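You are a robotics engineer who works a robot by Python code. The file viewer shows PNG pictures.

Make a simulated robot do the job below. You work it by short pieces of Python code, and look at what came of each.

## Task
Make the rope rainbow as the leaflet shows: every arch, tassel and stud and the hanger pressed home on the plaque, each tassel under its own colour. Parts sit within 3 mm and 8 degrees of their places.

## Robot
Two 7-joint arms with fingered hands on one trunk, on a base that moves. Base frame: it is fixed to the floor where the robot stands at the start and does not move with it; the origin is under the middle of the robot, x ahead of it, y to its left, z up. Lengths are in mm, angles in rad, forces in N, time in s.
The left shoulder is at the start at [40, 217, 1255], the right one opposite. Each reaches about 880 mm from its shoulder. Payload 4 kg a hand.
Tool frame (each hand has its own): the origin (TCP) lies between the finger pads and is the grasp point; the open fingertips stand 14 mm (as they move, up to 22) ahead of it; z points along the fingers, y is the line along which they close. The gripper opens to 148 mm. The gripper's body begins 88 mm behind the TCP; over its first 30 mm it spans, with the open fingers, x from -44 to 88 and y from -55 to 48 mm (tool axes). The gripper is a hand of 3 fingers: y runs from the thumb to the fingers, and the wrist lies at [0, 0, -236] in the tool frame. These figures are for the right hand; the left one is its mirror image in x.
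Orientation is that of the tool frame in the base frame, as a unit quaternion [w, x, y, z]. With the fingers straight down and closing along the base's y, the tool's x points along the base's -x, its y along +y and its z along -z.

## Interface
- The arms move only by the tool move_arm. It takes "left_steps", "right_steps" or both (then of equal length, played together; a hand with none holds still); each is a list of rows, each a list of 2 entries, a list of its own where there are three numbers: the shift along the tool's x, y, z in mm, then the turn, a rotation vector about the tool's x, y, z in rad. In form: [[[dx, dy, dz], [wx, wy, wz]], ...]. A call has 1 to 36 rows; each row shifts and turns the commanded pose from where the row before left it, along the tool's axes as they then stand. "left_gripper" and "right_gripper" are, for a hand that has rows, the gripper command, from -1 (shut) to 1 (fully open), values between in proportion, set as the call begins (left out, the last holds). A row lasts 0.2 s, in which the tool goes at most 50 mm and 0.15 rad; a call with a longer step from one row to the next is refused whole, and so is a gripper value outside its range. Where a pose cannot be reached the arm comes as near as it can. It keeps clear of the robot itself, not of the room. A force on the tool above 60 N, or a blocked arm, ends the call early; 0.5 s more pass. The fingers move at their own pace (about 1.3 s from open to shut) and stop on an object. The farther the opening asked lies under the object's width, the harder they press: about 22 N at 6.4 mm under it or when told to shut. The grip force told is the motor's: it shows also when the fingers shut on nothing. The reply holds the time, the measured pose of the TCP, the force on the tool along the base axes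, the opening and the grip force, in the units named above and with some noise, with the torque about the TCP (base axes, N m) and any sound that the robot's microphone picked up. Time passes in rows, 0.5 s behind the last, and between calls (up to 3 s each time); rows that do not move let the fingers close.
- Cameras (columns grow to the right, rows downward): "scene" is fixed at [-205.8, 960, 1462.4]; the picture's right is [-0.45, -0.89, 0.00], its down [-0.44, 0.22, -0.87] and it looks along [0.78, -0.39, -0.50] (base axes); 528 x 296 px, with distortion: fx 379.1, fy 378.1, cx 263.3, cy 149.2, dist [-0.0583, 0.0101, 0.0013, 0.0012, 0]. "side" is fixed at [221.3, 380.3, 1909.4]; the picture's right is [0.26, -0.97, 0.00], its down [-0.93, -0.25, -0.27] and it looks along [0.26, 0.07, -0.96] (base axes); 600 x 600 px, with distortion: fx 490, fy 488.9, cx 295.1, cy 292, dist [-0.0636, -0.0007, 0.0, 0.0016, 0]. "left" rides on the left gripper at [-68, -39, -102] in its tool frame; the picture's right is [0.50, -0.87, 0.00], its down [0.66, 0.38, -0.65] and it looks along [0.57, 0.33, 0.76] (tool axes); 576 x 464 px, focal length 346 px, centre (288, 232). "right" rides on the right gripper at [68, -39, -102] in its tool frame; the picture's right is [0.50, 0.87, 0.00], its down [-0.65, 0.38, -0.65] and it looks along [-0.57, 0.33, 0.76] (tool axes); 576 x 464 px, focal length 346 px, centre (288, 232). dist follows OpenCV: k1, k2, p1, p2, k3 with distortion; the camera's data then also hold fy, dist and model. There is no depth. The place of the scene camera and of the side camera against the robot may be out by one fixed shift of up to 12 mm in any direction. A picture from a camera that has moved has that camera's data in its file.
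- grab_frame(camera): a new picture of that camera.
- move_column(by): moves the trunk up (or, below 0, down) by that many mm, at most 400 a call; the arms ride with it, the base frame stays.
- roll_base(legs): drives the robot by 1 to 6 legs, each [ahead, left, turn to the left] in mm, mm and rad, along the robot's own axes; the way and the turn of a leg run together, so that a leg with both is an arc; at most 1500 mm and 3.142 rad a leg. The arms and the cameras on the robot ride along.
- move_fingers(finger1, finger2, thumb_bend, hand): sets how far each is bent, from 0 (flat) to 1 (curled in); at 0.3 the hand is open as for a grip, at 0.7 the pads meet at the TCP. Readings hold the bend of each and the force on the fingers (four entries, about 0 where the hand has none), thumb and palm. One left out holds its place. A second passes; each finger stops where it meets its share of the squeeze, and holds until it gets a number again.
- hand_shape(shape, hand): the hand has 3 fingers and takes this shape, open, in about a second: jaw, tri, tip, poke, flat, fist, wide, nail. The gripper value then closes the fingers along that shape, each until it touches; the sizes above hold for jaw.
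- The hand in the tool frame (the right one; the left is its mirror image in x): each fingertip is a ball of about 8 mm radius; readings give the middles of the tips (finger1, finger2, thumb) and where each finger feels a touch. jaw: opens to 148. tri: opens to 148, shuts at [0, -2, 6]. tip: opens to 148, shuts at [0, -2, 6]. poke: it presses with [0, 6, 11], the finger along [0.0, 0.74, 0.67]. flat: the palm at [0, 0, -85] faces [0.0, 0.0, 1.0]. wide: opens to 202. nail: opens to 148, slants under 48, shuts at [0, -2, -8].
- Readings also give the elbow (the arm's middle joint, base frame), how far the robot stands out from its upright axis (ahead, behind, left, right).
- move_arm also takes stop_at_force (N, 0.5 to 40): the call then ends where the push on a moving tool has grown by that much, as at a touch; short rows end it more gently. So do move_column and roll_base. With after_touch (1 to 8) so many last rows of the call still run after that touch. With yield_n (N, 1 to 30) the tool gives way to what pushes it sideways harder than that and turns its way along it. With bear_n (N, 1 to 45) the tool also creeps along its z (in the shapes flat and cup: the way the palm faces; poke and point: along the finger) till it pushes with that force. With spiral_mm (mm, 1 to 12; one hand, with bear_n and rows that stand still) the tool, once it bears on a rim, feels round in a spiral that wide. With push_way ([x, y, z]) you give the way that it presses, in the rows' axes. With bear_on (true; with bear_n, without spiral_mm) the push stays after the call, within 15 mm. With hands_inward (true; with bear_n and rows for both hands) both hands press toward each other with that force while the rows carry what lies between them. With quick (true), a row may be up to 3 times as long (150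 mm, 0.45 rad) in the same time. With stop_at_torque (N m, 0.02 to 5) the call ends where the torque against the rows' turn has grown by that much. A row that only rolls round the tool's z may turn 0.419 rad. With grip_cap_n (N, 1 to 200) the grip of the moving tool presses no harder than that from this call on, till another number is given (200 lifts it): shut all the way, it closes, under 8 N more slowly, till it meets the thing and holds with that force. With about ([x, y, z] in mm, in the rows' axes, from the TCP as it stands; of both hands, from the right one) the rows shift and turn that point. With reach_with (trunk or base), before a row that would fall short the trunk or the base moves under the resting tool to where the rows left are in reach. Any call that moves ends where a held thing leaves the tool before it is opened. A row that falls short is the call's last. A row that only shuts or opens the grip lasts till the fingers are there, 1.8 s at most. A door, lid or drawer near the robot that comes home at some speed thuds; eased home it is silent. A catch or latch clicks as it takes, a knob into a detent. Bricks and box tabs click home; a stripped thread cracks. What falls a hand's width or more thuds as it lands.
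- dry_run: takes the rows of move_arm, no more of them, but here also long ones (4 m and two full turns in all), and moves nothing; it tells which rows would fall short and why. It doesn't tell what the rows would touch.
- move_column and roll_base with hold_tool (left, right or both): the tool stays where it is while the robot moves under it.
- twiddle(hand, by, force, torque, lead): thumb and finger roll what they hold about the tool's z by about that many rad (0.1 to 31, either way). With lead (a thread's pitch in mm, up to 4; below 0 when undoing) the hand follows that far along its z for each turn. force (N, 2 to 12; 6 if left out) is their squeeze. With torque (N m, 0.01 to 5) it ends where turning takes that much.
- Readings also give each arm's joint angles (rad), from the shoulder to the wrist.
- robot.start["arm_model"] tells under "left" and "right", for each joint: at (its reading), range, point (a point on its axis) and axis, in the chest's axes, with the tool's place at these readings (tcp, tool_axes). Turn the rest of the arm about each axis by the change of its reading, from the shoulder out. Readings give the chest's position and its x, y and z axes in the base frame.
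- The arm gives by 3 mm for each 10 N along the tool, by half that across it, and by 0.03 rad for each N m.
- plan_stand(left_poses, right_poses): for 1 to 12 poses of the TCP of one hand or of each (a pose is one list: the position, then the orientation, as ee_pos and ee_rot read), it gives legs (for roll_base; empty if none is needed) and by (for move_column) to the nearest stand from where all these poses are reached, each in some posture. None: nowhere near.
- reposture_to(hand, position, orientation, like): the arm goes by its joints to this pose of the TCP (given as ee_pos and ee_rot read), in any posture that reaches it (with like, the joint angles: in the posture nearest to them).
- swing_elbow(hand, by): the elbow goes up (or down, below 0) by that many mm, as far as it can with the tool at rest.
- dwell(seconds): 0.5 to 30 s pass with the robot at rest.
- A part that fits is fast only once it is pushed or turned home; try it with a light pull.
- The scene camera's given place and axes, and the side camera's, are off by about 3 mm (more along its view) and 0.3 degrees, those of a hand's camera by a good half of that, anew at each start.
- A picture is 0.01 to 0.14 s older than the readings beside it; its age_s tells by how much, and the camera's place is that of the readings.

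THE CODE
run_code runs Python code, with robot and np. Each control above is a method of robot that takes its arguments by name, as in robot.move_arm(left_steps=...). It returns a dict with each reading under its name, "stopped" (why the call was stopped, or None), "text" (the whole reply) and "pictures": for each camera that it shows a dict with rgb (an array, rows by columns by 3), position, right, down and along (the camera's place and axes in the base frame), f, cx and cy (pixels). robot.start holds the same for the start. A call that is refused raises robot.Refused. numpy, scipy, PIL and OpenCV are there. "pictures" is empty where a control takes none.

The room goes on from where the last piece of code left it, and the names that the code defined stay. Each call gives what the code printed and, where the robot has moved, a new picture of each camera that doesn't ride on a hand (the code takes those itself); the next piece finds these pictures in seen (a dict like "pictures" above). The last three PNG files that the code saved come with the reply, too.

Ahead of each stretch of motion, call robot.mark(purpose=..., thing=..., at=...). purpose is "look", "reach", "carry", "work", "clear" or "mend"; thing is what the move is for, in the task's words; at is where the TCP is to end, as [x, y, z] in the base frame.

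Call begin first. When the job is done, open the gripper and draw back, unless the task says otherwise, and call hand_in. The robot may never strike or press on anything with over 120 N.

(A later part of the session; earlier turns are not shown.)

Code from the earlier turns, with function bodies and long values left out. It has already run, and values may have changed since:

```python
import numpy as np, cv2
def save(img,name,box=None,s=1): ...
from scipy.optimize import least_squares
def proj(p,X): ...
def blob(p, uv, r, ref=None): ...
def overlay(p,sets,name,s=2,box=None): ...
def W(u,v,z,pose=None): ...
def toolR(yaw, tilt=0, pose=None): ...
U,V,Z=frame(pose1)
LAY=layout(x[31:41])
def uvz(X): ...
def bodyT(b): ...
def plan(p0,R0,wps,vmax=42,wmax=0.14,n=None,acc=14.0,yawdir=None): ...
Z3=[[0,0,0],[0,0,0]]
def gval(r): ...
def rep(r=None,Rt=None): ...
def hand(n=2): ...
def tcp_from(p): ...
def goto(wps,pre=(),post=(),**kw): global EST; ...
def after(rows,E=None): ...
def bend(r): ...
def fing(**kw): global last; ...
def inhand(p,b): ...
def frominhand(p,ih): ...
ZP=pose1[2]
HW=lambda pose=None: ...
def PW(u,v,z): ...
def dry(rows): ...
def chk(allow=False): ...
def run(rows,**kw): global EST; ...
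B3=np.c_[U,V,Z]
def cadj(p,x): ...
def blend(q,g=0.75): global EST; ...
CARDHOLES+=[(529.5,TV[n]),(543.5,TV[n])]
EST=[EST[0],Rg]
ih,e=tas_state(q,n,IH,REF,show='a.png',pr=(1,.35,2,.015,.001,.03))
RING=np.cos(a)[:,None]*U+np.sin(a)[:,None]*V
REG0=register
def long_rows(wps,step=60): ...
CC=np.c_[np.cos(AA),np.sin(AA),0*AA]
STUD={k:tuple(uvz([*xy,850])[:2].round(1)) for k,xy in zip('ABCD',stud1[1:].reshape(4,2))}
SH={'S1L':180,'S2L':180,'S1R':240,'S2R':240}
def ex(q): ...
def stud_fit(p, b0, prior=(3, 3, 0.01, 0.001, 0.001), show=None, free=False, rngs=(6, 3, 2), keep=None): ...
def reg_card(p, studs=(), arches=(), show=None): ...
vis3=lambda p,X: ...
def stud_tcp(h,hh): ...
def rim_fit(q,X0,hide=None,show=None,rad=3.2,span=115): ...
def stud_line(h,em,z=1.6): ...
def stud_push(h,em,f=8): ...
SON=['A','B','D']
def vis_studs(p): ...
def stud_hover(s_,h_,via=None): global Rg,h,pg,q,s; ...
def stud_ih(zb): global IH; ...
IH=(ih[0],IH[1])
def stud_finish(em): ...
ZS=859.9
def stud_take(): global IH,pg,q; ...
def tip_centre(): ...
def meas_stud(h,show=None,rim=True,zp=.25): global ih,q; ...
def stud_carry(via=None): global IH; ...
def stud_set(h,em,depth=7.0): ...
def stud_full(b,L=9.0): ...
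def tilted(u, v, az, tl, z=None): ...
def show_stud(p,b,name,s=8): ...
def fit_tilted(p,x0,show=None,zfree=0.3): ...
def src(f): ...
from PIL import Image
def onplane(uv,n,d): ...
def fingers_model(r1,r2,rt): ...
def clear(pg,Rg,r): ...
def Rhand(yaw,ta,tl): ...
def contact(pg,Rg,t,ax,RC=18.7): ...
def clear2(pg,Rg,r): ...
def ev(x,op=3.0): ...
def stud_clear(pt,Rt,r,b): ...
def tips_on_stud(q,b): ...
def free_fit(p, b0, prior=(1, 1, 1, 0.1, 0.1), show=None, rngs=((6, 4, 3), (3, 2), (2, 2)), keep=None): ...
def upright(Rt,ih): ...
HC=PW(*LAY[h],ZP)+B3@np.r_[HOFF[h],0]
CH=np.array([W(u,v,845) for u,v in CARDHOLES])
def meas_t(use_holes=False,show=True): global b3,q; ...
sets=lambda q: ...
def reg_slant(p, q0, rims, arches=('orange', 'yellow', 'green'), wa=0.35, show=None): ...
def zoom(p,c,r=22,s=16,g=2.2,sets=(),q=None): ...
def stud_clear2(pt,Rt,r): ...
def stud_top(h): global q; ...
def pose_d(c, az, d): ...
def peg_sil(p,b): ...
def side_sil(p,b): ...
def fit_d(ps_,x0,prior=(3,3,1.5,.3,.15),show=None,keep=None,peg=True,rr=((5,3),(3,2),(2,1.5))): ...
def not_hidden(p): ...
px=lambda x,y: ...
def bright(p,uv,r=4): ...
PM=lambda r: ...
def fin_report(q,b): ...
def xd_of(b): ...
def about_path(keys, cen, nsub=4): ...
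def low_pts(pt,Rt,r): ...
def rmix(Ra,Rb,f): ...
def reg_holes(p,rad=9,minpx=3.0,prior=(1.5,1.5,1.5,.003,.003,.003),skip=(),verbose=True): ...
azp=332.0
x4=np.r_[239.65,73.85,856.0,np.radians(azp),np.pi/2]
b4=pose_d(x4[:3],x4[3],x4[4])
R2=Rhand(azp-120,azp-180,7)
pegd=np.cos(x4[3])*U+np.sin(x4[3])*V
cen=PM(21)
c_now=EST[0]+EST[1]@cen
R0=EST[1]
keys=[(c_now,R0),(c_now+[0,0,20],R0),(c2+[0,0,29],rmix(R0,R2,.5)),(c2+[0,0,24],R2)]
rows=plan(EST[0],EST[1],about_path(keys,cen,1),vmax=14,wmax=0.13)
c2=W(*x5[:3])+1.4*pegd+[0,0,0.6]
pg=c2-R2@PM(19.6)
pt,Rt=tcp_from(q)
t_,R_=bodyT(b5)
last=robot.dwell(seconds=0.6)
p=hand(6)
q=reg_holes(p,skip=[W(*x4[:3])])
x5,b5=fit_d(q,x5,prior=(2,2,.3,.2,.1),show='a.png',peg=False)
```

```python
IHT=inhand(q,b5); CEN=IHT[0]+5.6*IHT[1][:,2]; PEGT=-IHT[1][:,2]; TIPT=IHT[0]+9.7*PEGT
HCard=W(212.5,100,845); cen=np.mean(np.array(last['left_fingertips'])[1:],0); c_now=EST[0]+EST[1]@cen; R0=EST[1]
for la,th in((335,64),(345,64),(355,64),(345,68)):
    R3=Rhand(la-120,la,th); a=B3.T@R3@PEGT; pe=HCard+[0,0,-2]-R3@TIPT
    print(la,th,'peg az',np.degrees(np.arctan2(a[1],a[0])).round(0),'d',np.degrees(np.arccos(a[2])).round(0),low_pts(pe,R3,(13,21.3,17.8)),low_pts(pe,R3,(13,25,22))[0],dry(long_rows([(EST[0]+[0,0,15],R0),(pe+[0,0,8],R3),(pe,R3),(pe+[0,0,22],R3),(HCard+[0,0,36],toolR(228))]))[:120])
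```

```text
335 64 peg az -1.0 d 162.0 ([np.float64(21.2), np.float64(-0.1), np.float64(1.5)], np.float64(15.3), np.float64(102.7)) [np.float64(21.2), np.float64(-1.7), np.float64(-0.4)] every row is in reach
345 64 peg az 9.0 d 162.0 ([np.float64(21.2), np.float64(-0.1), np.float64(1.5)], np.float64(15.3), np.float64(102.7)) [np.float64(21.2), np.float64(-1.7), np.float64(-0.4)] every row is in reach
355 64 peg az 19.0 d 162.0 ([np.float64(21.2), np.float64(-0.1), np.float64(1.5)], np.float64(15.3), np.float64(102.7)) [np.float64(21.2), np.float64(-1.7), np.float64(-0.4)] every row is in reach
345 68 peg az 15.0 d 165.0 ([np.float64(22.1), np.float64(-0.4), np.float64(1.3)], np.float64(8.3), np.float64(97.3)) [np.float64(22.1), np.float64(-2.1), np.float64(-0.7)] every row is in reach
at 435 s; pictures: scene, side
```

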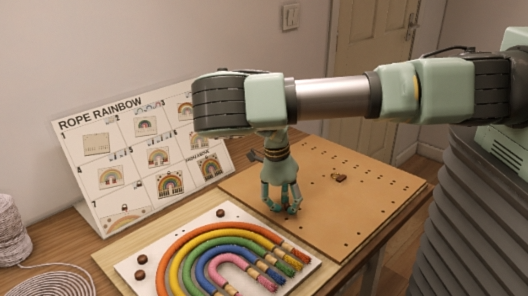

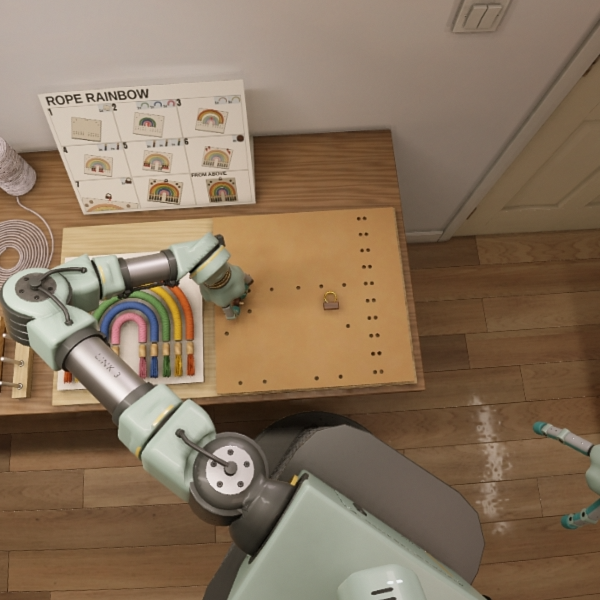

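```python
for dl in(-6,-3,3,6):
    R3=Rhand(340-120+dl,340,65); a=B3.T@R3@PEGT; pe=HCard+[0,0,-2]-R3@TIPT; print(dl,np.degrees(np.arctan2(a[1],a[0])).round(0),np.degrees(np.arccos(a[2])).round(0),low_pts(pe,R3,(13,21.3,17.8)))
best=max((-4,4),key=lambda dl:min(low_pts(HCard-Rhand(220+dl,340,65)@TIPT,Rhand(220+dl,340,65),(13,21.3,17.8))[0]))
R3=Rhand(220+best,340,65); a=R3@PEGT; ah=np.r_[a[:2],0]/np.linalg.norm(a[:2]); TG=HCard+0.9*ah
pe=TG+[0,0,6]-R3@TIPT; ce=pe+R3@cen
keys=[(c_now,R0),(c_now+[0,0,13],R0),((c_now+ce)/2+[0,0,13],rmix(R0,R3,.5)),(ce+[0,0,3],rmix(R0,R3,.92)),(ce,R3)]
rows=plan(EST[0],EST[1],about_path(keys,cen,1),vmax=12,wmax=0.12); tx=dry(rows); print(best,len(rows),tx)
print([min(low_pts(*after(rows[:k+1]),(13,21.3,17.8))[0]) for k in range(len(rows))])
robot.mark(purpose='mend',thing='stud',at=[float(a) for a in pe-[0,0,7.5]])
if tx.startswith('every'):
    run(rows); rep(Rt=R3)
    p=hand(6); overlay(p,[(CH,(0,255,0)),(stud_full(frominhand(p,IHT))[0],(0,255,255))],'c.png',s=2)
```

```text
-6 -15.0 164.0 ([np.float64(21.3), np.float64(1.7), np.float64(-0.6)], np.float64(13.6), np.float64(94.7))
-3 -4.0 164.0 ([np.float64(21.4), np.float64(0.8), np.float64(0.7)], np.float64(13.6), np.float64(98.1))
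3 14.0 161.0 ([np.float64(21.3), np.float64(-1.0), np.float64(2.3)], np.float64(13.6), np.float64(104.5))
6 21.0 160.0 ([np.float64(21.2), np.float64(-2.6), np.float64(2.9)], np.float64(13.5), np.float64(107.5))
-4 13 every row is in reach
[np.float64(4.8), np.float64(12.5), np.float64(16.4), np.float64(17.6), np.float64(18.1), np.float64(18.1), np.float64(17.6), np.float64(16.7), np.float64(15.3), np.float64(13.7), np.float64(11.9), np.float64(10.0), np.float64(8.3)]
t 438.3 stop None uvz [212.24 101.71 873.3 ] F [-0.4 -1.2  0.9] M [-0.02  0.01  0.02] gap 11.4 grip 2.4 rot [ 0.003 -0.001 -0.001]
    left_bend: [0.67, 0.62, 0.66]
    left_finger forces: [0.0, 2.3, 0.1, 0.1, 2.3, 0.0]
    left_fingertips: [[-12.3, 7.6, 5.8], [19.7, 10.3, 6.5], [0.0, -17.8, 6.0]]
    left_touch: [-, [15.4, 6.7, 6.6], [4.3, -11.8, 5.9]]
    left_joint angles: [1.457, 0.724, -2.447, 1.904, -2.812, 2.367, 0.234]
    left joints allow a turn about the tool's z of: [3.316, -2.793]
at 438 s; pictures: scene, side, c.png
```

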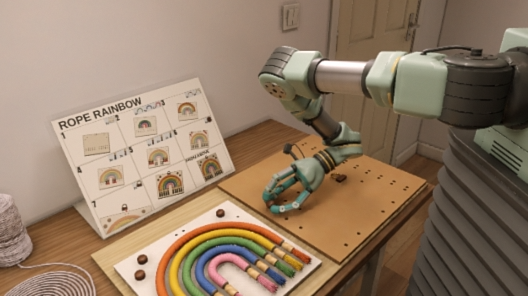

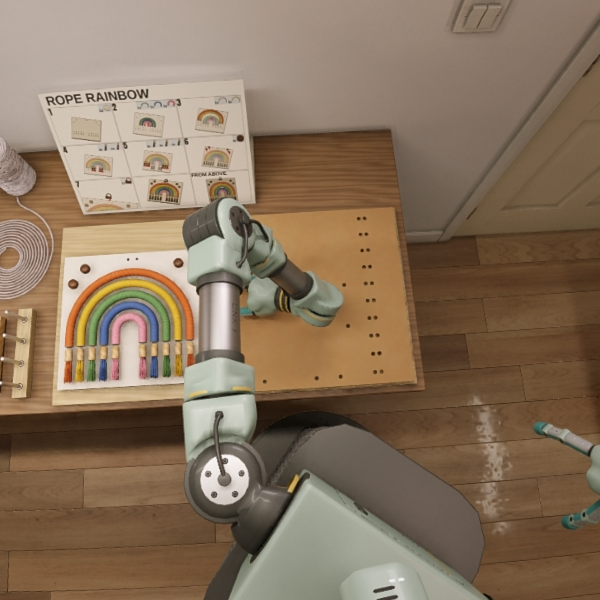

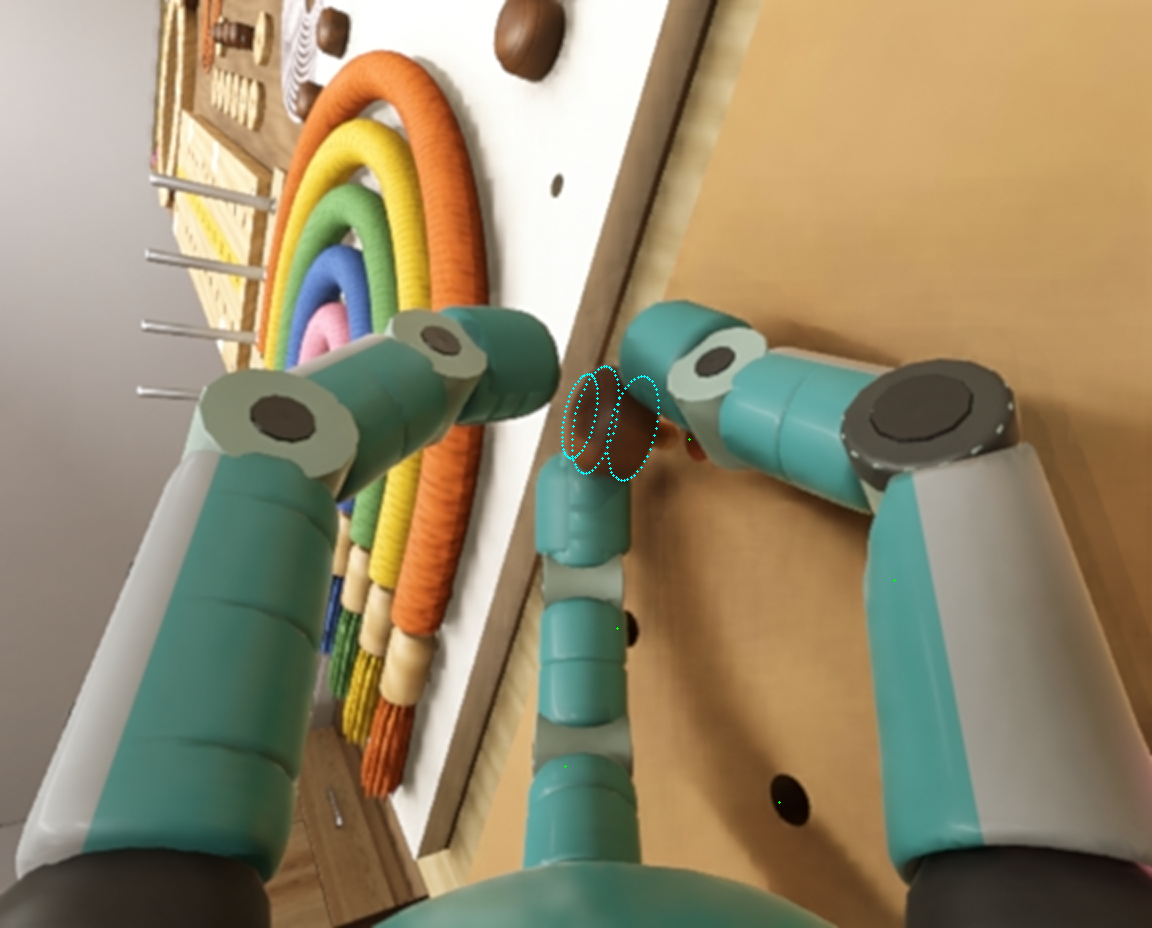

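```python
def reg_mix(p,pts,arches=('orange','yellow','green'),prior=(3,3,3,.004,.004,.004)):
    XO=np.array([a[0] for a in pts]); UO=np.array([a[1] for a in pts]); sg=np.array([a[2] for a in pts])[:,None]
    s0=least_squares(lambda x:np.r_[((proj(cadj(p,np.r_[x,0,0,0]),XO)-UO)/sg).ravel(),x/2],np.zeros(3)); p1=cadj(p,np.r_[s0.x,0,0,0])
    r=REG0(p1,arches=arches,prior=prior,extra=lambda q:((proj(q,XO)-UO)/sg).ravel()*np.array(1.0)); print('pt res',(proj(r,XO)-UO).round(2).ravel()); return r
HB=W(265.5,51.8,845); H2=PW(*LAY['S2R'],ZP)
o1=blob(p,(395,400),18); o2=blob(p,(278.5,93),9); print(o1,o2)
q=reg_mix(p,[(HB,o1[:2],0.5),(H2,o2[:2],0.3)]); HL_=q
x6,b6=fit_d(q,xd_of(frominhand(q,IHT)),prior=(.5,.5,.5,.2,.05),peg=False)
t_,R_=bodyT(b6); tip=t_-9.7*R_[:,2]; print('tip-target',((tip-TG)@B3).round(2))
overlay(q,[(stud_full(b6)[0],(0,255,255)),(CC*3@R_.T+t_-8.7*R_[:,2],(255,255,0)),(HCard+4.35*RING,(0,255,0)),(W(212.8,49.8,845)+4.35*RING,(0,255,0))],'a.png',s=7,box=(270,165,380,335))
overlay(q,sets(q)+[(stud_full(np.r_[uvz(HC),0,0,0])[0],(0,255,255))],'c.png',s=2)
```

```text
[394.445 399.913  21.44 ] [278.08   92.37    8.117]
reg n [133, 83, 60] 0 med 0.37 d [ 0.07 -0.13 -0.33] [-0.001 -0.    -0.002] sd [0.29 0.17 0.2 ] tcp [211.69 101.42 875.96] est [212.14 101.68 874.64]
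pt res [ 0.14  0.03 -0.94  0.16]
centre [208.41 100.4  865.94] peg az 351.1 d 158.7 sd [0.425 0.186 0.355 0.039 0.01 ] 39 0.57
tip-target [ 0.51 -0.34  6.69]
at 438 s; pictures: a.png, c.png
```

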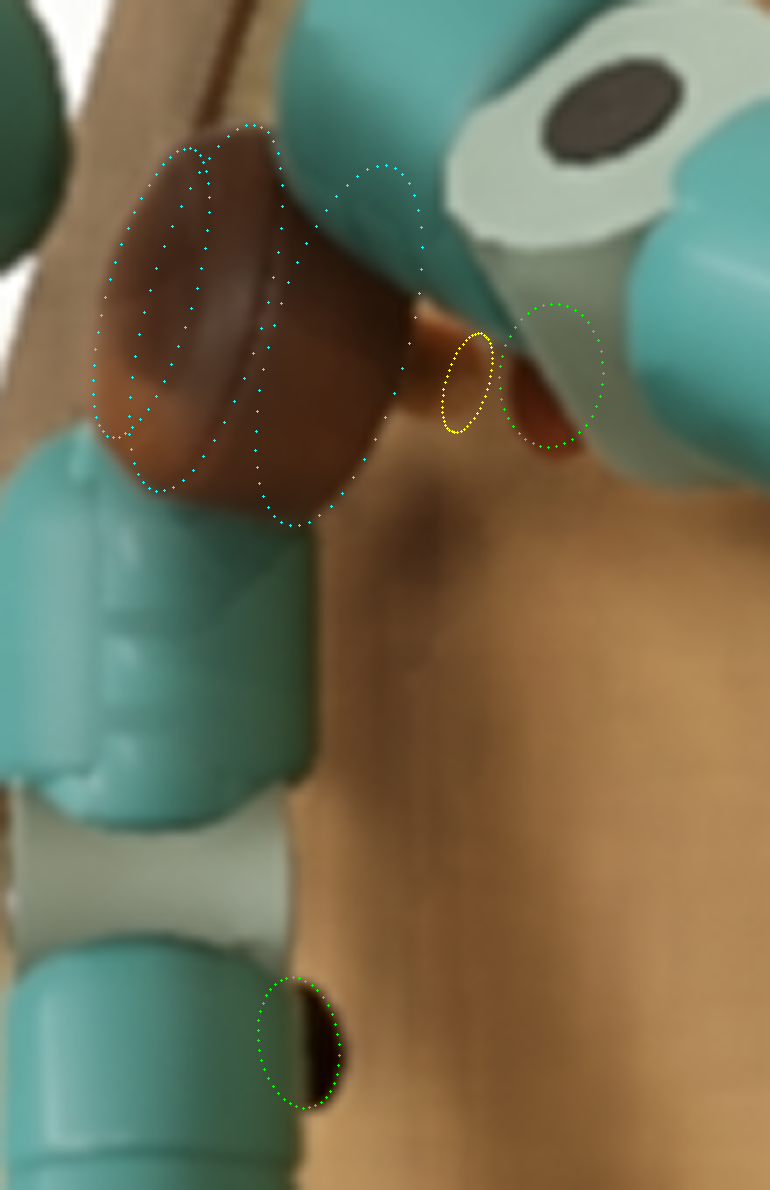

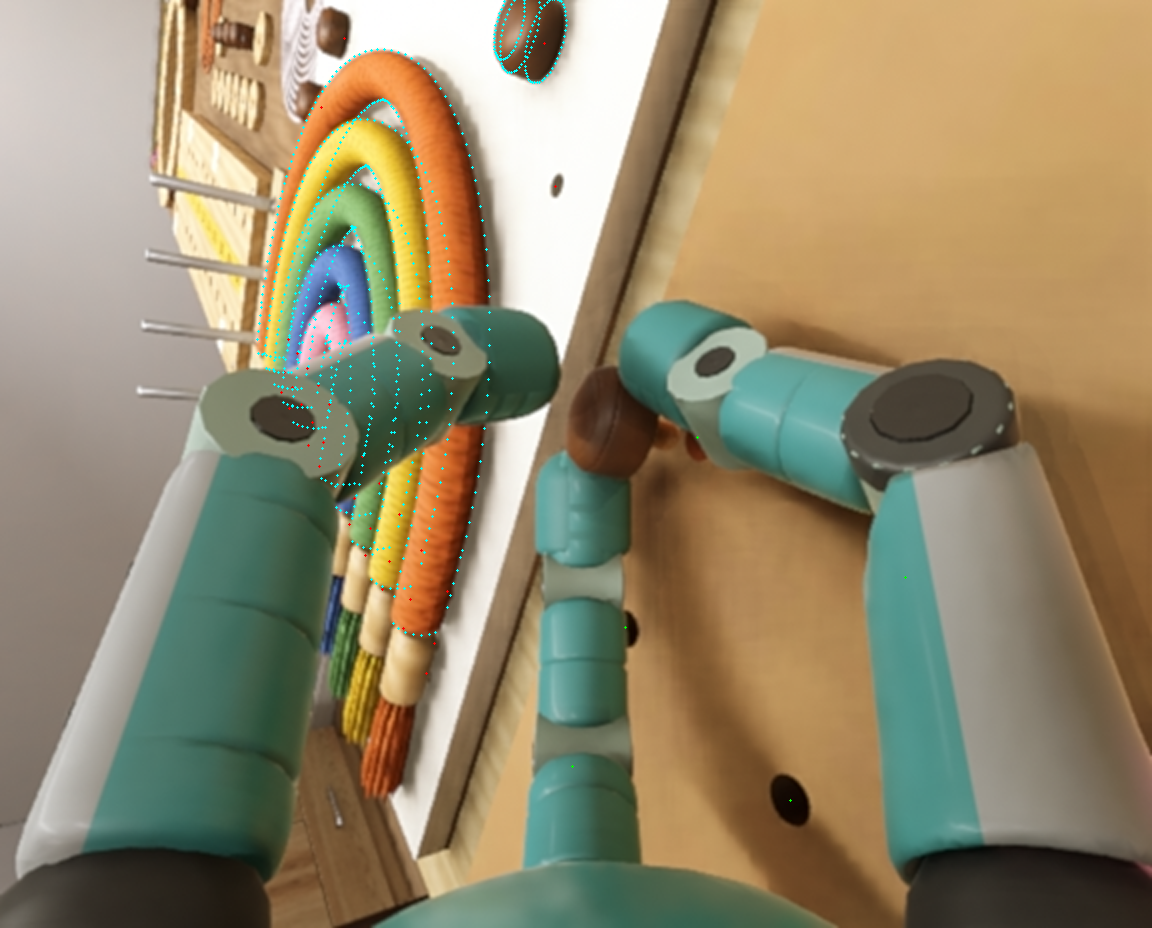

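```python
blend(q,1.0); p0,R0=EST; c=np.array([0.1,-0.8,0])
goto([(p0+B3@(c+[0,0,-3]),R0),(p0+B3@(c+[0,0,-8.8]),R0)],n=5,stop_at_force=2.0); rep()
p=hand(6)
m1=proj(p,HB)[0]+[4,-1]; m2=proj(p,H2)[0]+[2,0]; o1=blob(p,m1,19); o2=blob(p,m2,10); print(o1,o2)
q=reg_mix(p,[(HB,o1[:2],0.5),(H2,o2[:2],0.3)])
x6,b6=fit_d(q,xd_of(frominhand(q,IHT)),prior=(.5,.5,.5,.2,.05),peg=False); fin_report(q,b6)
t_,R_=bodyT(b6); tip=t_-9.7*R_[:,2]; print('tip-target',((tip-TG)@B3).round(2))
overlay(q,[(stud_full(b6)[0],(0,255,255)),(CC*3@R_.T+t_-8.7*R_[:,2],(255,255,0)),(HCard+4.35*RING,(0,255,0))],'a.png',s=10,box=(275,170,375,260))
save(p['rgb'],'b.png',box=(305,195,360,245),s=16)
```

```text
t 439.8 stop None uvz [213.72 101.41 865.9 ] F [ 0.5  0.  -0.5] M [ 0.04 -0.01  0.  ] gap 11.4 grip 2.3 
    left_bend: [0.67, 0.62, 0.66]
    left_finger forces: [0.1, 2.2, 0.0, 0.0, 2.2, 0.0]
    left_fingertips: [[-12.3, 7.6, 5.8], [19.7, 10.3, 6.5], [0.0, -17.8, 6.0]]
    left_touch: [-, [15.6, 6.2, 6.8], [4.2, -12.1, 6.8]]
    left_joint angles: [1.431, 0.717, -2.438, 1.883, -2.813, 2.353, 0.241]
    left joints allow a turn about the tool's z of: [3.316, -2.793]
[378.555 403.411  22.814] [263.789  86.278   8.365]
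reg n [111, 71, 45] 0 med 0.33 d [ 0.15  0.22 -0.16] [-0.002 -0.001 -0.001] sd [0.35 0.18 0.22] tcp [212.3  100.75 867.19] est [211.79 100.62 867.16]
pt res [ 0.06 -0.14 -0.93  0.45]
centre [209.13  99.14 858.58] peg az 350.7 d 171.1 sd [0.367 0.184 0.31  0.125 0.015] 31 0.4
tips [array([201.8, 105.2, 877.8]), array([204.2,  82.9, 854.8]), array([216.3, 115. , 855.7])] radial [ 7.  17.  17.3] h [25.9  2.2  2. ] azim [ 128. -109.   67.]
pinch len 34.3 angle off diametral -0.0 centre off line (uvz) [-1.1  0.3  3.3]
tip-target [-1.92 -1.12 -1.53]
at 440 s; pictures: scene, side, a.png, b.png
```

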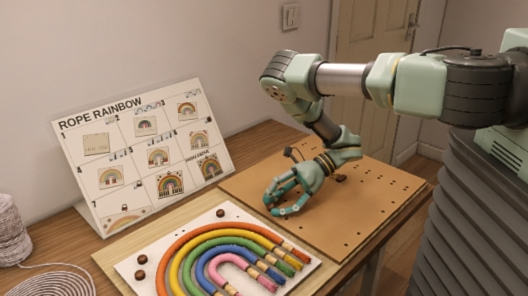

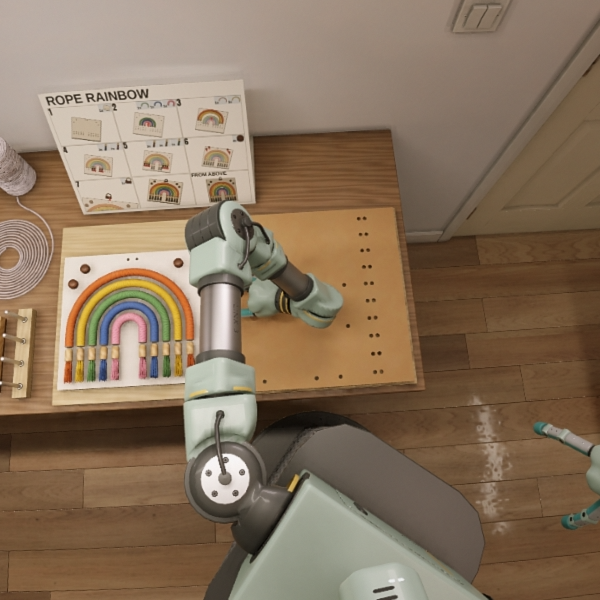

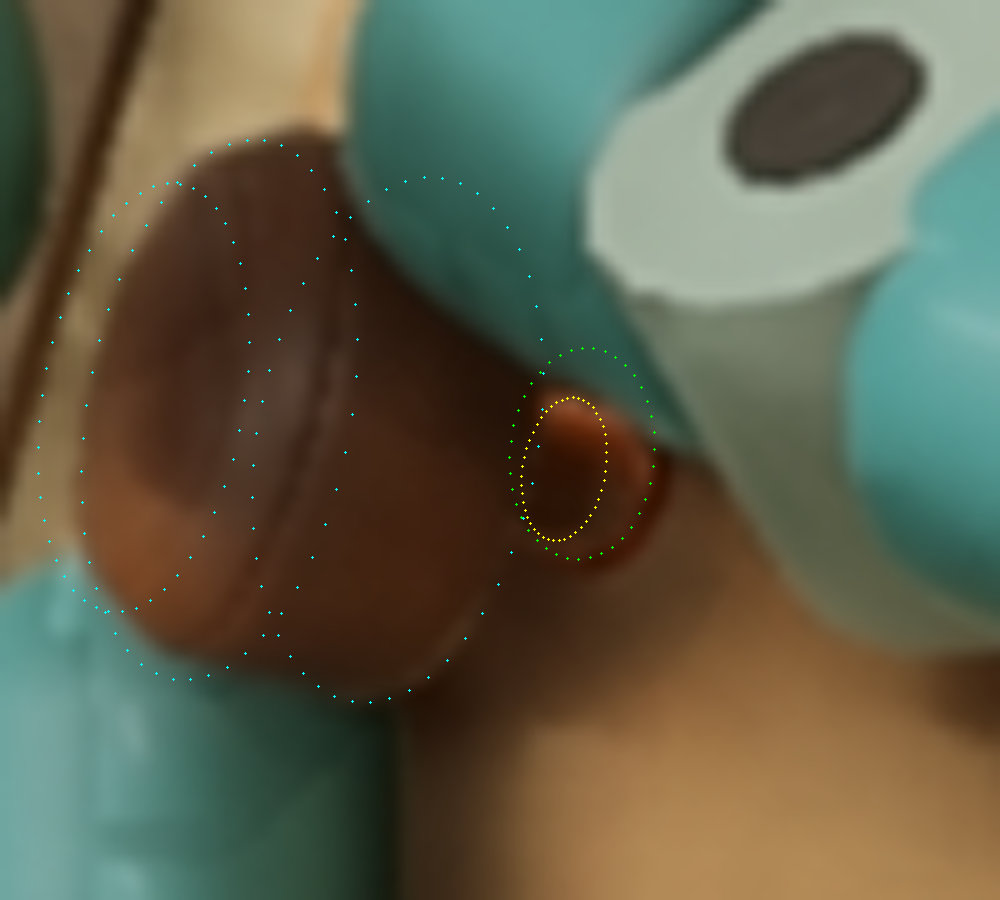

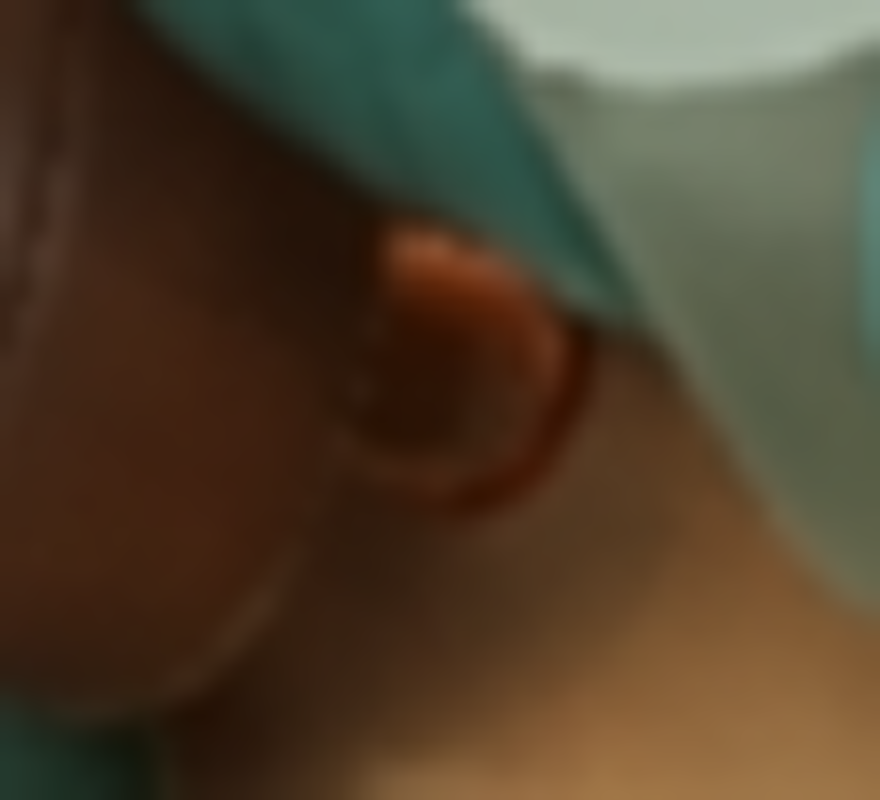

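```python
blend(q,1.0)
fing(finger1=bend(15),finger2=bend(24.5),thumb_bend=bend(22)); rep()
p=hand(6)
o1=blob(p,o1[:2],19); o2=blob(p,o2[:2],10); q=reg_mix(p,[(HB,o1[:2],0.5),(H2,o2[:2],0.3)]); blend(q,1.0)
bU=np.r_[212.5,100,845,0,0,0]
overlay(q,[(stud_full(bU)[0],(0,255,255)),(HCard+4.35*RING,(0,255,0))],'a.png',s=8,box=(265,160,385,270))
```

```text
t 441.1 stop None uvz [213.82 101.38 865.9 ] F [ 0.4  1.1 -0.1] M [ 0.01  0.01 -0.03] gap 17.4 grip 0.0 
    left_mean force: [-0.11, 0.1, 0.1]
    left_bend: [0.66, 0.61, 0.63]
    left_finger forces: [0.0, 0.0, 0.0, 0.1, 0.1, 0.0]
    left_fingertips: [[-13.1, 8.6, 5.5], [21.2, 12.0, 6.4], [-0.5, -21.4, 7.5]]
    left_joint angles: [1.431, 0.717, -2.438, 1.883, -2.813, 2.353, 0.243]
reg n [111, 75, 51] 0 med 0.35 d [ 0.1   0.35 -0.05] [-0.002 -0.001 -0.001] sd [0.35 0.18 0.23] tcp [212.43 100.79 867.24] est [212.3  100.75 867.19]
pt res [ 0.07  0.01 -0.88  0.62]
at 441 s; pictures: scene, side, a.png
```

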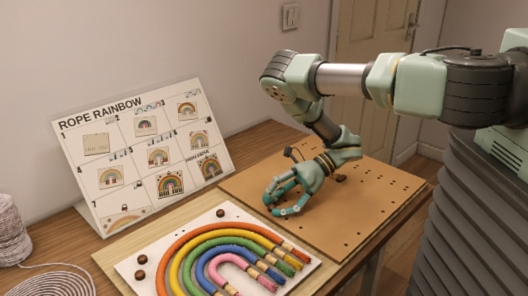

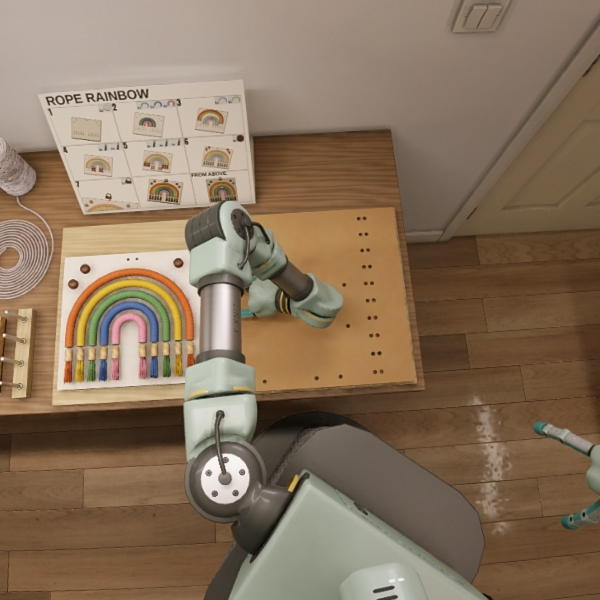

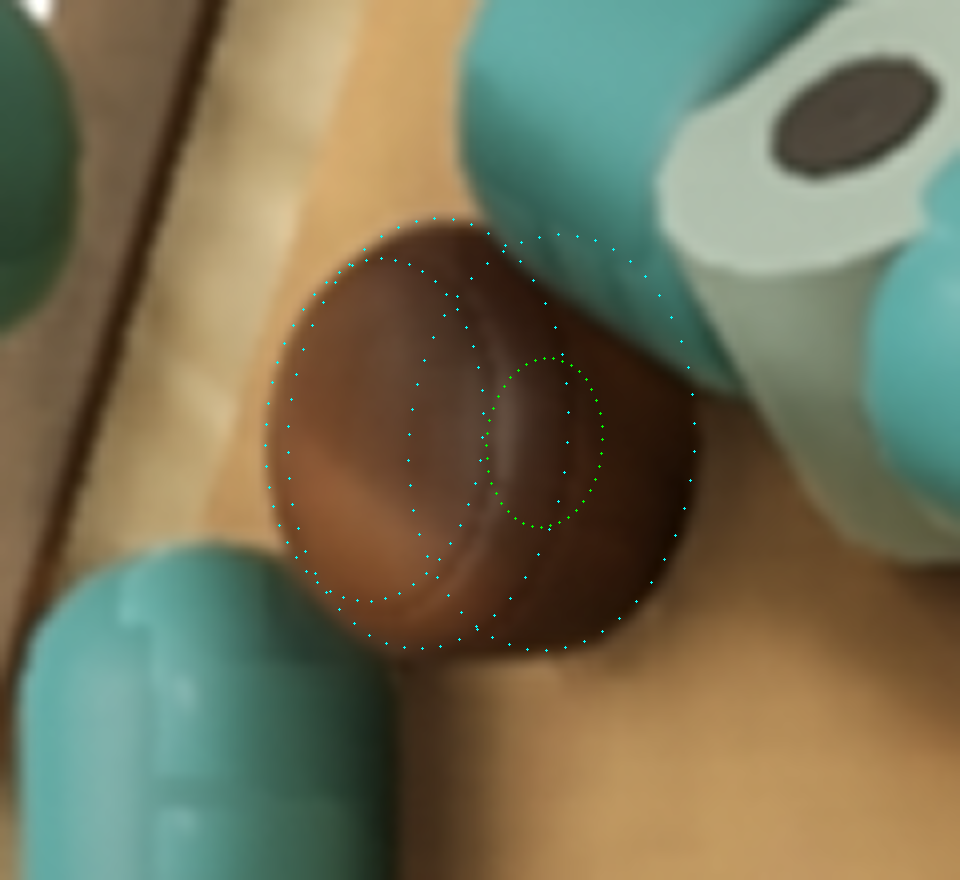

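```python
s,h='D','S2R'; SH['S2R']=228; STUD['D']=(212.7,99.6); SON[:]=['D']; CARDHOLES[:]=[a for a in CARDHOLES if np.hypot(a[0]-212.5,a[1]-100)>3]
Rg=toolR(228); pg=W(*STUD[s],ZS); R0=EST[1]; cen=PM(22); c_now=EST[0]+R0@cen
robot.mark(purpose='reach',thing='stud',at=[float(a) for a in pg])
goto([(EST[0]+[0,0,14],R0)],n=2); c_now=EST[0]+R0@cen
ph=pg+[0,0,20]; keys=[(c_now,R0),(c_now+[0,0,9],rmix(R0,Rg,.35)),(ph+Rg@cen+[0,0,3],rmix(R0,Rg,.8)),(ph+Rg@cen,Rg)]
rows=plan(EST[0],EST[1],about_path(keys,cen,1),vmax=16,wmax=0.14); tx=dry(rows); print(len(rows),tx,[stud_clear(*after(rows[:k+1]),(23,23,23),bU).round(0) for k in range(len(rows))])
run(rows,left_gripper=gval(23),grip_cap_n=5); chk(allow=True); rep(Rt=Rg)
p=hand(4); q=reg_card(p,studs=['D'],show='a.png'); b=stud_fit(q,[*STUD[s],845,0,0],show='b.png')
```

```text
10 every row is in reach [np.float64(7.0), np.float64(10.0), np.float64(13.0), np.float64(14.0), np.float64(14.0), np.float64(14.0), np.float64(15.0), np.float64(14.0), np.float64(13.0), np.float64(12.0)]
t 445.1 stop None uvz [214.06  99.92 877.7 ] F [-0.  -0.3 -0.4] M [ 0.01  0.02 -0.01] gap 30.6 grip 0.0 rot [0.    0.006 0.002]
    left_bend: [0.62, 0.62, 0.61]
    left_finger forces: [0.0, 0.1, 0.1, 0.0, 0.0, 0.0]
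    left_fingertips: [[-19.9, 11.6, 6.2], [19.7, 10.4, 6.1], [-0.8, -22.8, 5.9]]
    left_joint angles: [1.485, 1.55, -1.957, 2.061, -2.201, 1.374, 0.094]
    left joints allow a turn about the tool's z of: [2.967, -2.793]
card reg holes 2 n 39 med 0.25 d [ 0.25 -1.52  0.19] sd [0.33 0.28 0.52] tcp [213.22  99.27 878.79] est [212.7  99.6 879.9]
stud [212.855  99.683 845.     -0.     -0.   ]  sd [0.062 0.063 0.01  0.001 0.001] 50 0.5
at 445 s; pictures: scene, side, a.png, b.png
```

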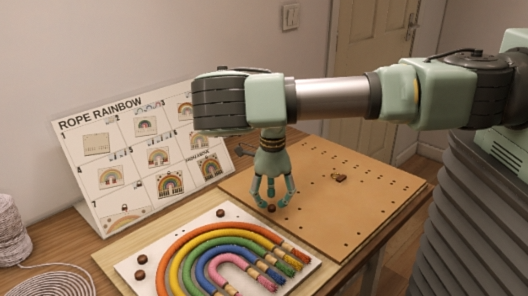

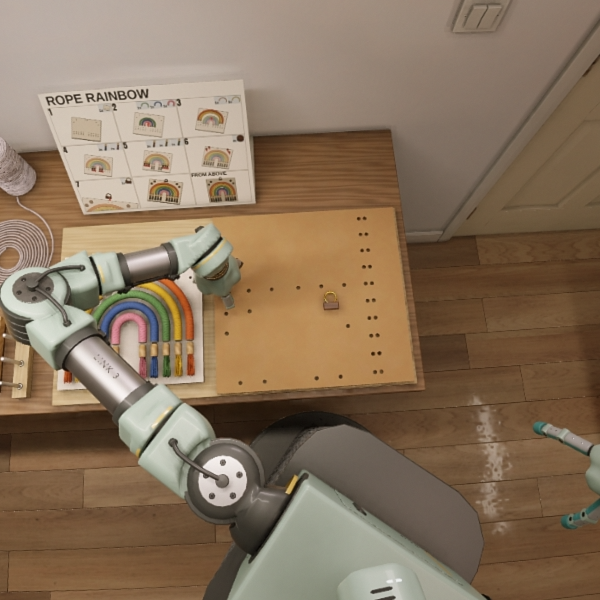

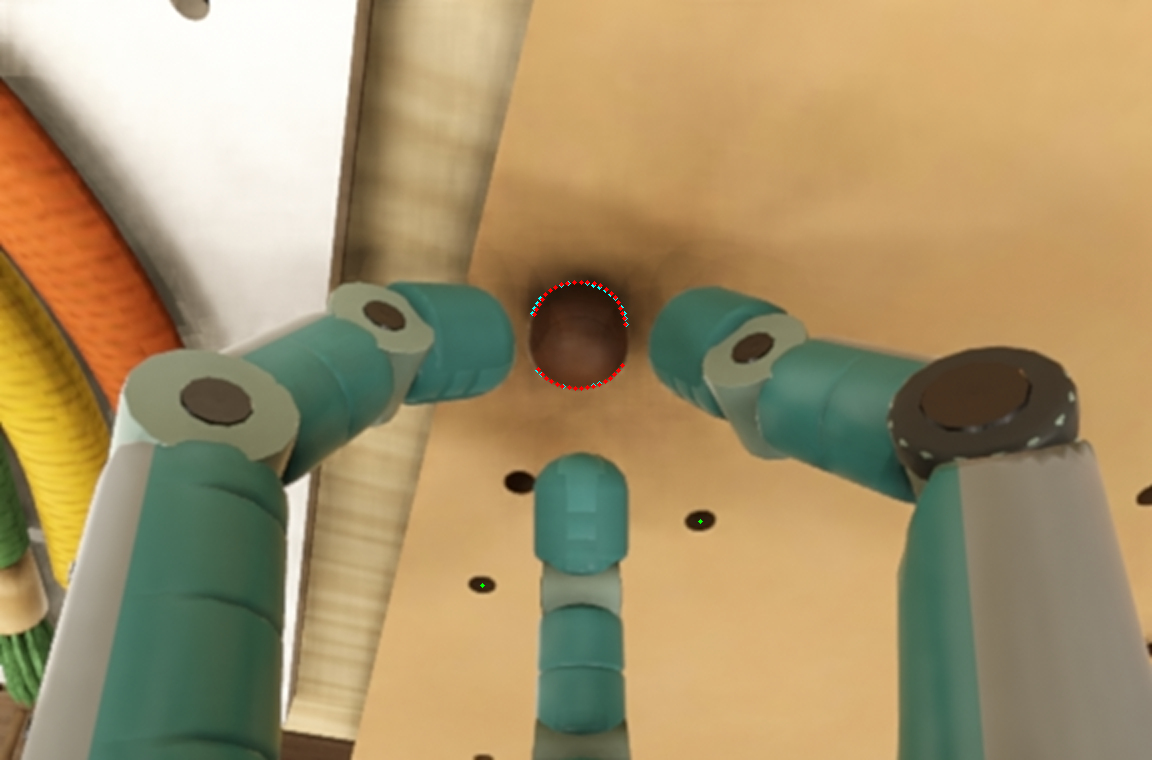

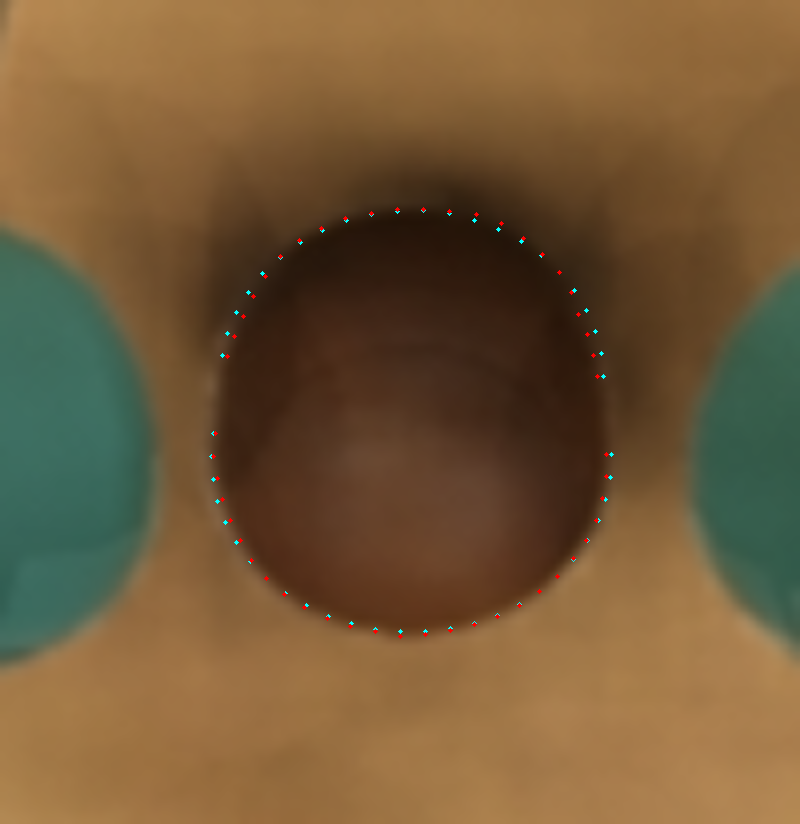

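```python
blend(q,0.9); STUD['D']=(b[0],b[1]); pg=W(*STUD[s],858.3)-Rg@[0.3,0.7,0]
goto([(pg+[0,0,4],Rg),(pg,Rg)],n=5,stop_at_force=2.5); rep()
p=hand(4); q=reg_card(p,studs=['D']); blend(q,0.9)
b=stud_fit(q,[*STUD[s],845,0,0]); d=inhand(q,b)[0]; print('in tool',d.round(2))
```

```text
t 446.6 stop None uvz [213.79 101.28 858.4 ] F [-0.4 -0.4  0.9] M [-0.04 -0.04  0.05] gap 30.5 grip 0.0 
    left_bend: [0.62, 0.62, 0.61]
    left_finger forces: [0.0, 1.5, 0.0, 0.0, 0.0, 0.1]
    left_fingertips: [[-19.9, 11.6, 6.2], [19.7, 10.4, 6.1], [-0.8, -22.8, 5.9]]
    left_touch: [-, [19.5, 10.0, 15.0], -]
    left_joint angles: [1.44, 1.522, -1.979, 2.028, -2.199, 1.295, 0.133]
    left joints allow a turn about the tool's z of: [3.142, -2.793]
card reg holes 2 n 37 med 0.38 d [-0.77 -0.79  0.71] sd [0.3  0.27 0.48] tcp [213.14 100.44 859.55] est [213.1 100.4 858.3]
stud [212.983  99.698 845.     -0.     -0.   ]  sd [0.056 0.061 0.01  0.001 0.001] 52 0.51
in tool [ 0.44  0.6  14.56]
at 447 s; pictures: scene, side
```

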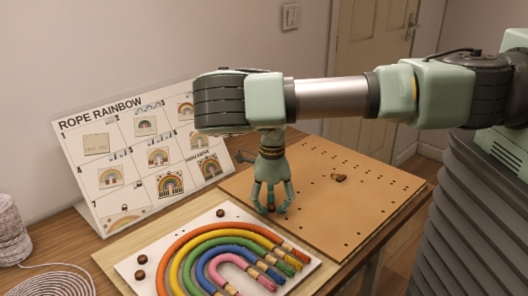

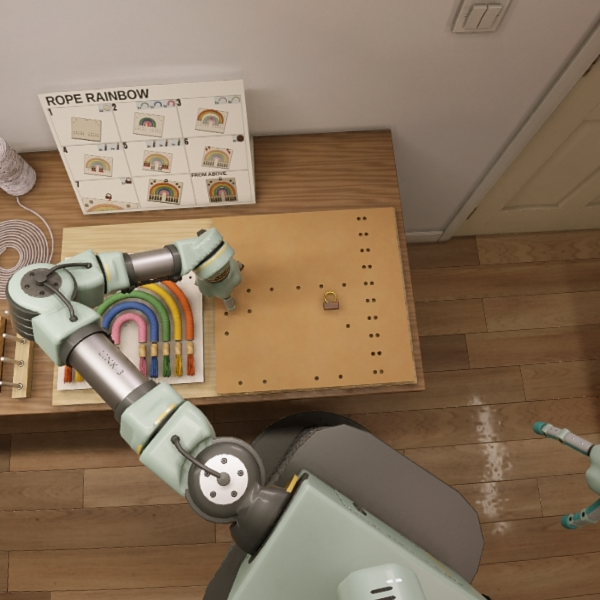

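```python
run([Z3]*7,left_gripper=-1,grip_cap_n=4); rep()
def top_marks(p):
    # stud height in the hand from its outline, axis held at the tips' centre
    c=tip_centre(); out=[]
    b=stud_fit(p,frominhand(p,(np.array([0.4,0.7,14.5]),Rg.T@B3)),prior=(.3,.3,1.0,.02,.02),rngs=(4,3,2)); return inhand(p,b)[0]
pA=hand(4); print(top_marks(pA).round(2))
if min(np.array(last['left_finger forces'])[[0,1,4]])>1.2:
    SON.remove(s); CARDHOLES.append((212.5,100.0))
    robot.mark(purpose='carry',thing='stud',at=[float(a) for a in PW(*LAY[h],ZP+14.5)])
    goto([(EST[0]+[0,0,13],EST[1])],n=4); rep()
    pB=hand(4); print(top_marks(pB).round(2))
    Image.fromarray(np.hstack([zoom(P_,(290,205),r=42,s=8,g=1.6) for P_ in(pA,pB)])).save('a.png')
```

```text
t 448.7 stop None uvz [213.5  101.38 858.1 ] F [1.4 0.5 1.1] M [-0.01 -0.02 -0.04] gap 20.0 grip 4.3 
    left_mean force: [-0.1, -0.19, 1.25]
    left_bend: [0.65, 0.66, 0.64]
    left_finger forces: [3.4, 3.2, 0.1, 0.1, 3.7, 0.0]
    left_fingertips: [[-15.2, 8.5, 4.9], [14.4, 7.5, 6.1], [-0.3, -18.2, 5.9]]
    left_touch: [[-9.0, 6.1, 5.6], [10.5, 3.9, 6.5], [-0.9, -12.3, 7.7]]
    left_joint angles: [1.44, 1.524, -1.979, 2.028, -2.201, 1.293, 0.133]
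    left joints allow a turn about the tool's z of: [3.142, -2.793]
stud [213.965 100.596 844.707  -0.275   0.011]  sd [0.184 0.224 0.601 0.066 0.02 ] 27 0.47
[ 0.84  0.17 13.89]
t 450.3 stop None uvz [212.61 100.31 870.8 ] F [-0.2 -0.8 -0.4] M [ 0.02 -0.01 -0.01] gap 19.9 grip 4.4 
    left_bend: [0.65, 0.66, 0.64]
    left_finger forces: [3.4, 3.1, 0.0, 0.0, 3.3, 0.0]
    left_fingertips: [[-14.9, 8.4, 5.0], [14.4, 7.5, 6.1], [-0.8, -17.0, 6.2]]
    left_touch: [[-9.1, 5.9, 5.3], [8.5, 3.6, 6.2], [-1.8, -10.9, 5.6]]
    left_joint angles: [1.459, 1.545, -1.955, 2.044, -2.185, 1.339, 0.096]
    left joints allow a turn about the tool's z of: [2.967, -2.793]
stud [212.161 100.308 857.719  -0.209  -0.001]  sd [0.18  0.279 0.576 0.087 0.019] 30 0.27
[ 0.24 -0.32 13.71]
at 450 s; pictures: scene, side, a.png
```

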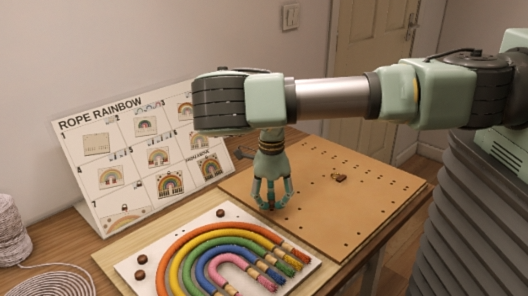

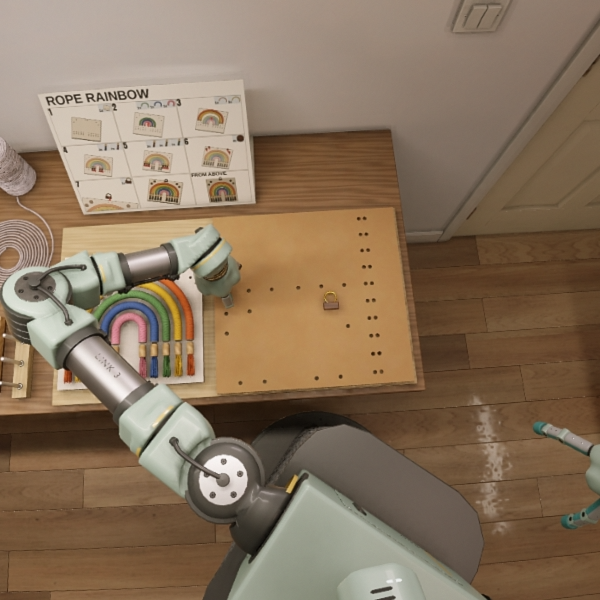

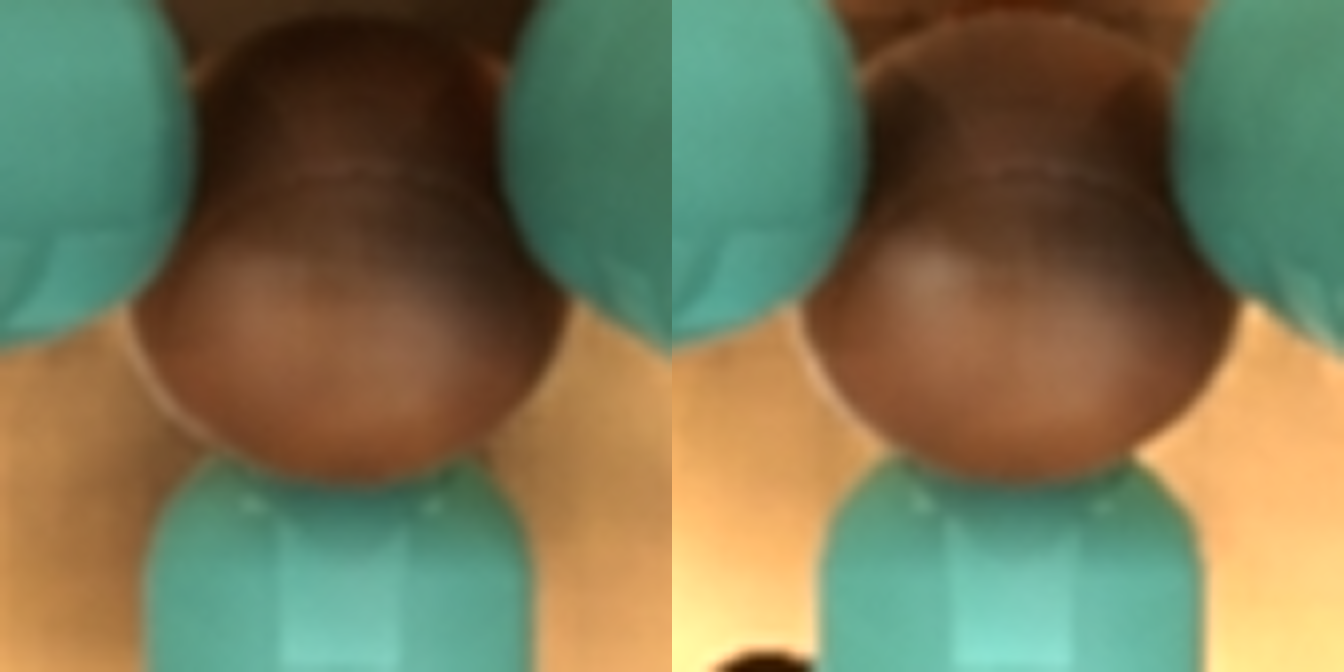

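```python
stud_ih(14.2); print(tip_centre().round(2))
pe,Re=stud_tcp(h,16.5); p0=EST[0]
rows=plan(EST[0],EST[1],[(p0+B3@[-5,2,10],Rg),((p0+pe)/2+[0,0,10],Rg),(pe+B3@[4,-2,4],Re),(pe,Re)],vmax=24); print(len(rows),dry(rows))
run(rows); chk(); rep(Rt=Re)
em=meas_stud(h,'a.png',zp=0.3); IH=(ih[0],IH[1]); overlay(q,[(HW(),(0,255,0))],'c.png',s=2)
```

```text
stud [212.324 100.978 857.231  -0.007  -0.001]  sd [0.07  0.072 0.01  0.001 0.001] 29 0.32
IH [-0.09 -0.93 14.19]
[-0.5  -0.22]
6 every row is in reach
t 452.8 stop None uvz [132.  138.7 877.9] F [-0.3 -0.4  0.9] M [0.01 0.01 0.  ] gap 20.4 grip 3.7 rot [-0.002 -0.009  0.002]
    left_bend: [0.65, 0.66, 0.64]
    left_finger forces: [2.9, 3.0, 0.0, 0.0, 3.3, 0.0]
    left_fingertips: [[-14.9, 8.4, 5.0], [14.4, 7.5, 6.1], [-0.1, -16.6, 4.3]]
    left_touch: [[-9.0, 6.0, 6.1], [10.4, 4.2, 5.9], [-0.7, -11.1, 5.9]]
    left_joint angles: [1.438, 1.665, -1.902, 1.84, -2.051, 1.314, -0.251]
    left joints allow a turn about the tool's z of: [2.618, -3.316]
reg n [10, 9, 23, 28, 69] 0 med 0.32 d [-1.06 -0.51  2.22] [-0.001 -0.    -0.   ] sd [0.16 0.39 0.36] tcp [131.42 137.59 877.86] est [133.2  137.91 878.87]
stud [132.002 138.277 864.231  -0.005  -0.01 ]  sd [0.109 0.232 0.34  0.01  0.01 ] 27 0.16
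rim [-0.03  0.48] [0.19 0.1 ] 11 0.3
ih [-0.15 -0.84 13.63] tips [-0.49  0.05] peg err [-1.63 -0.9   7.05]
at 453 s; pictures: scene, side, b.png, a.png, c.png
```

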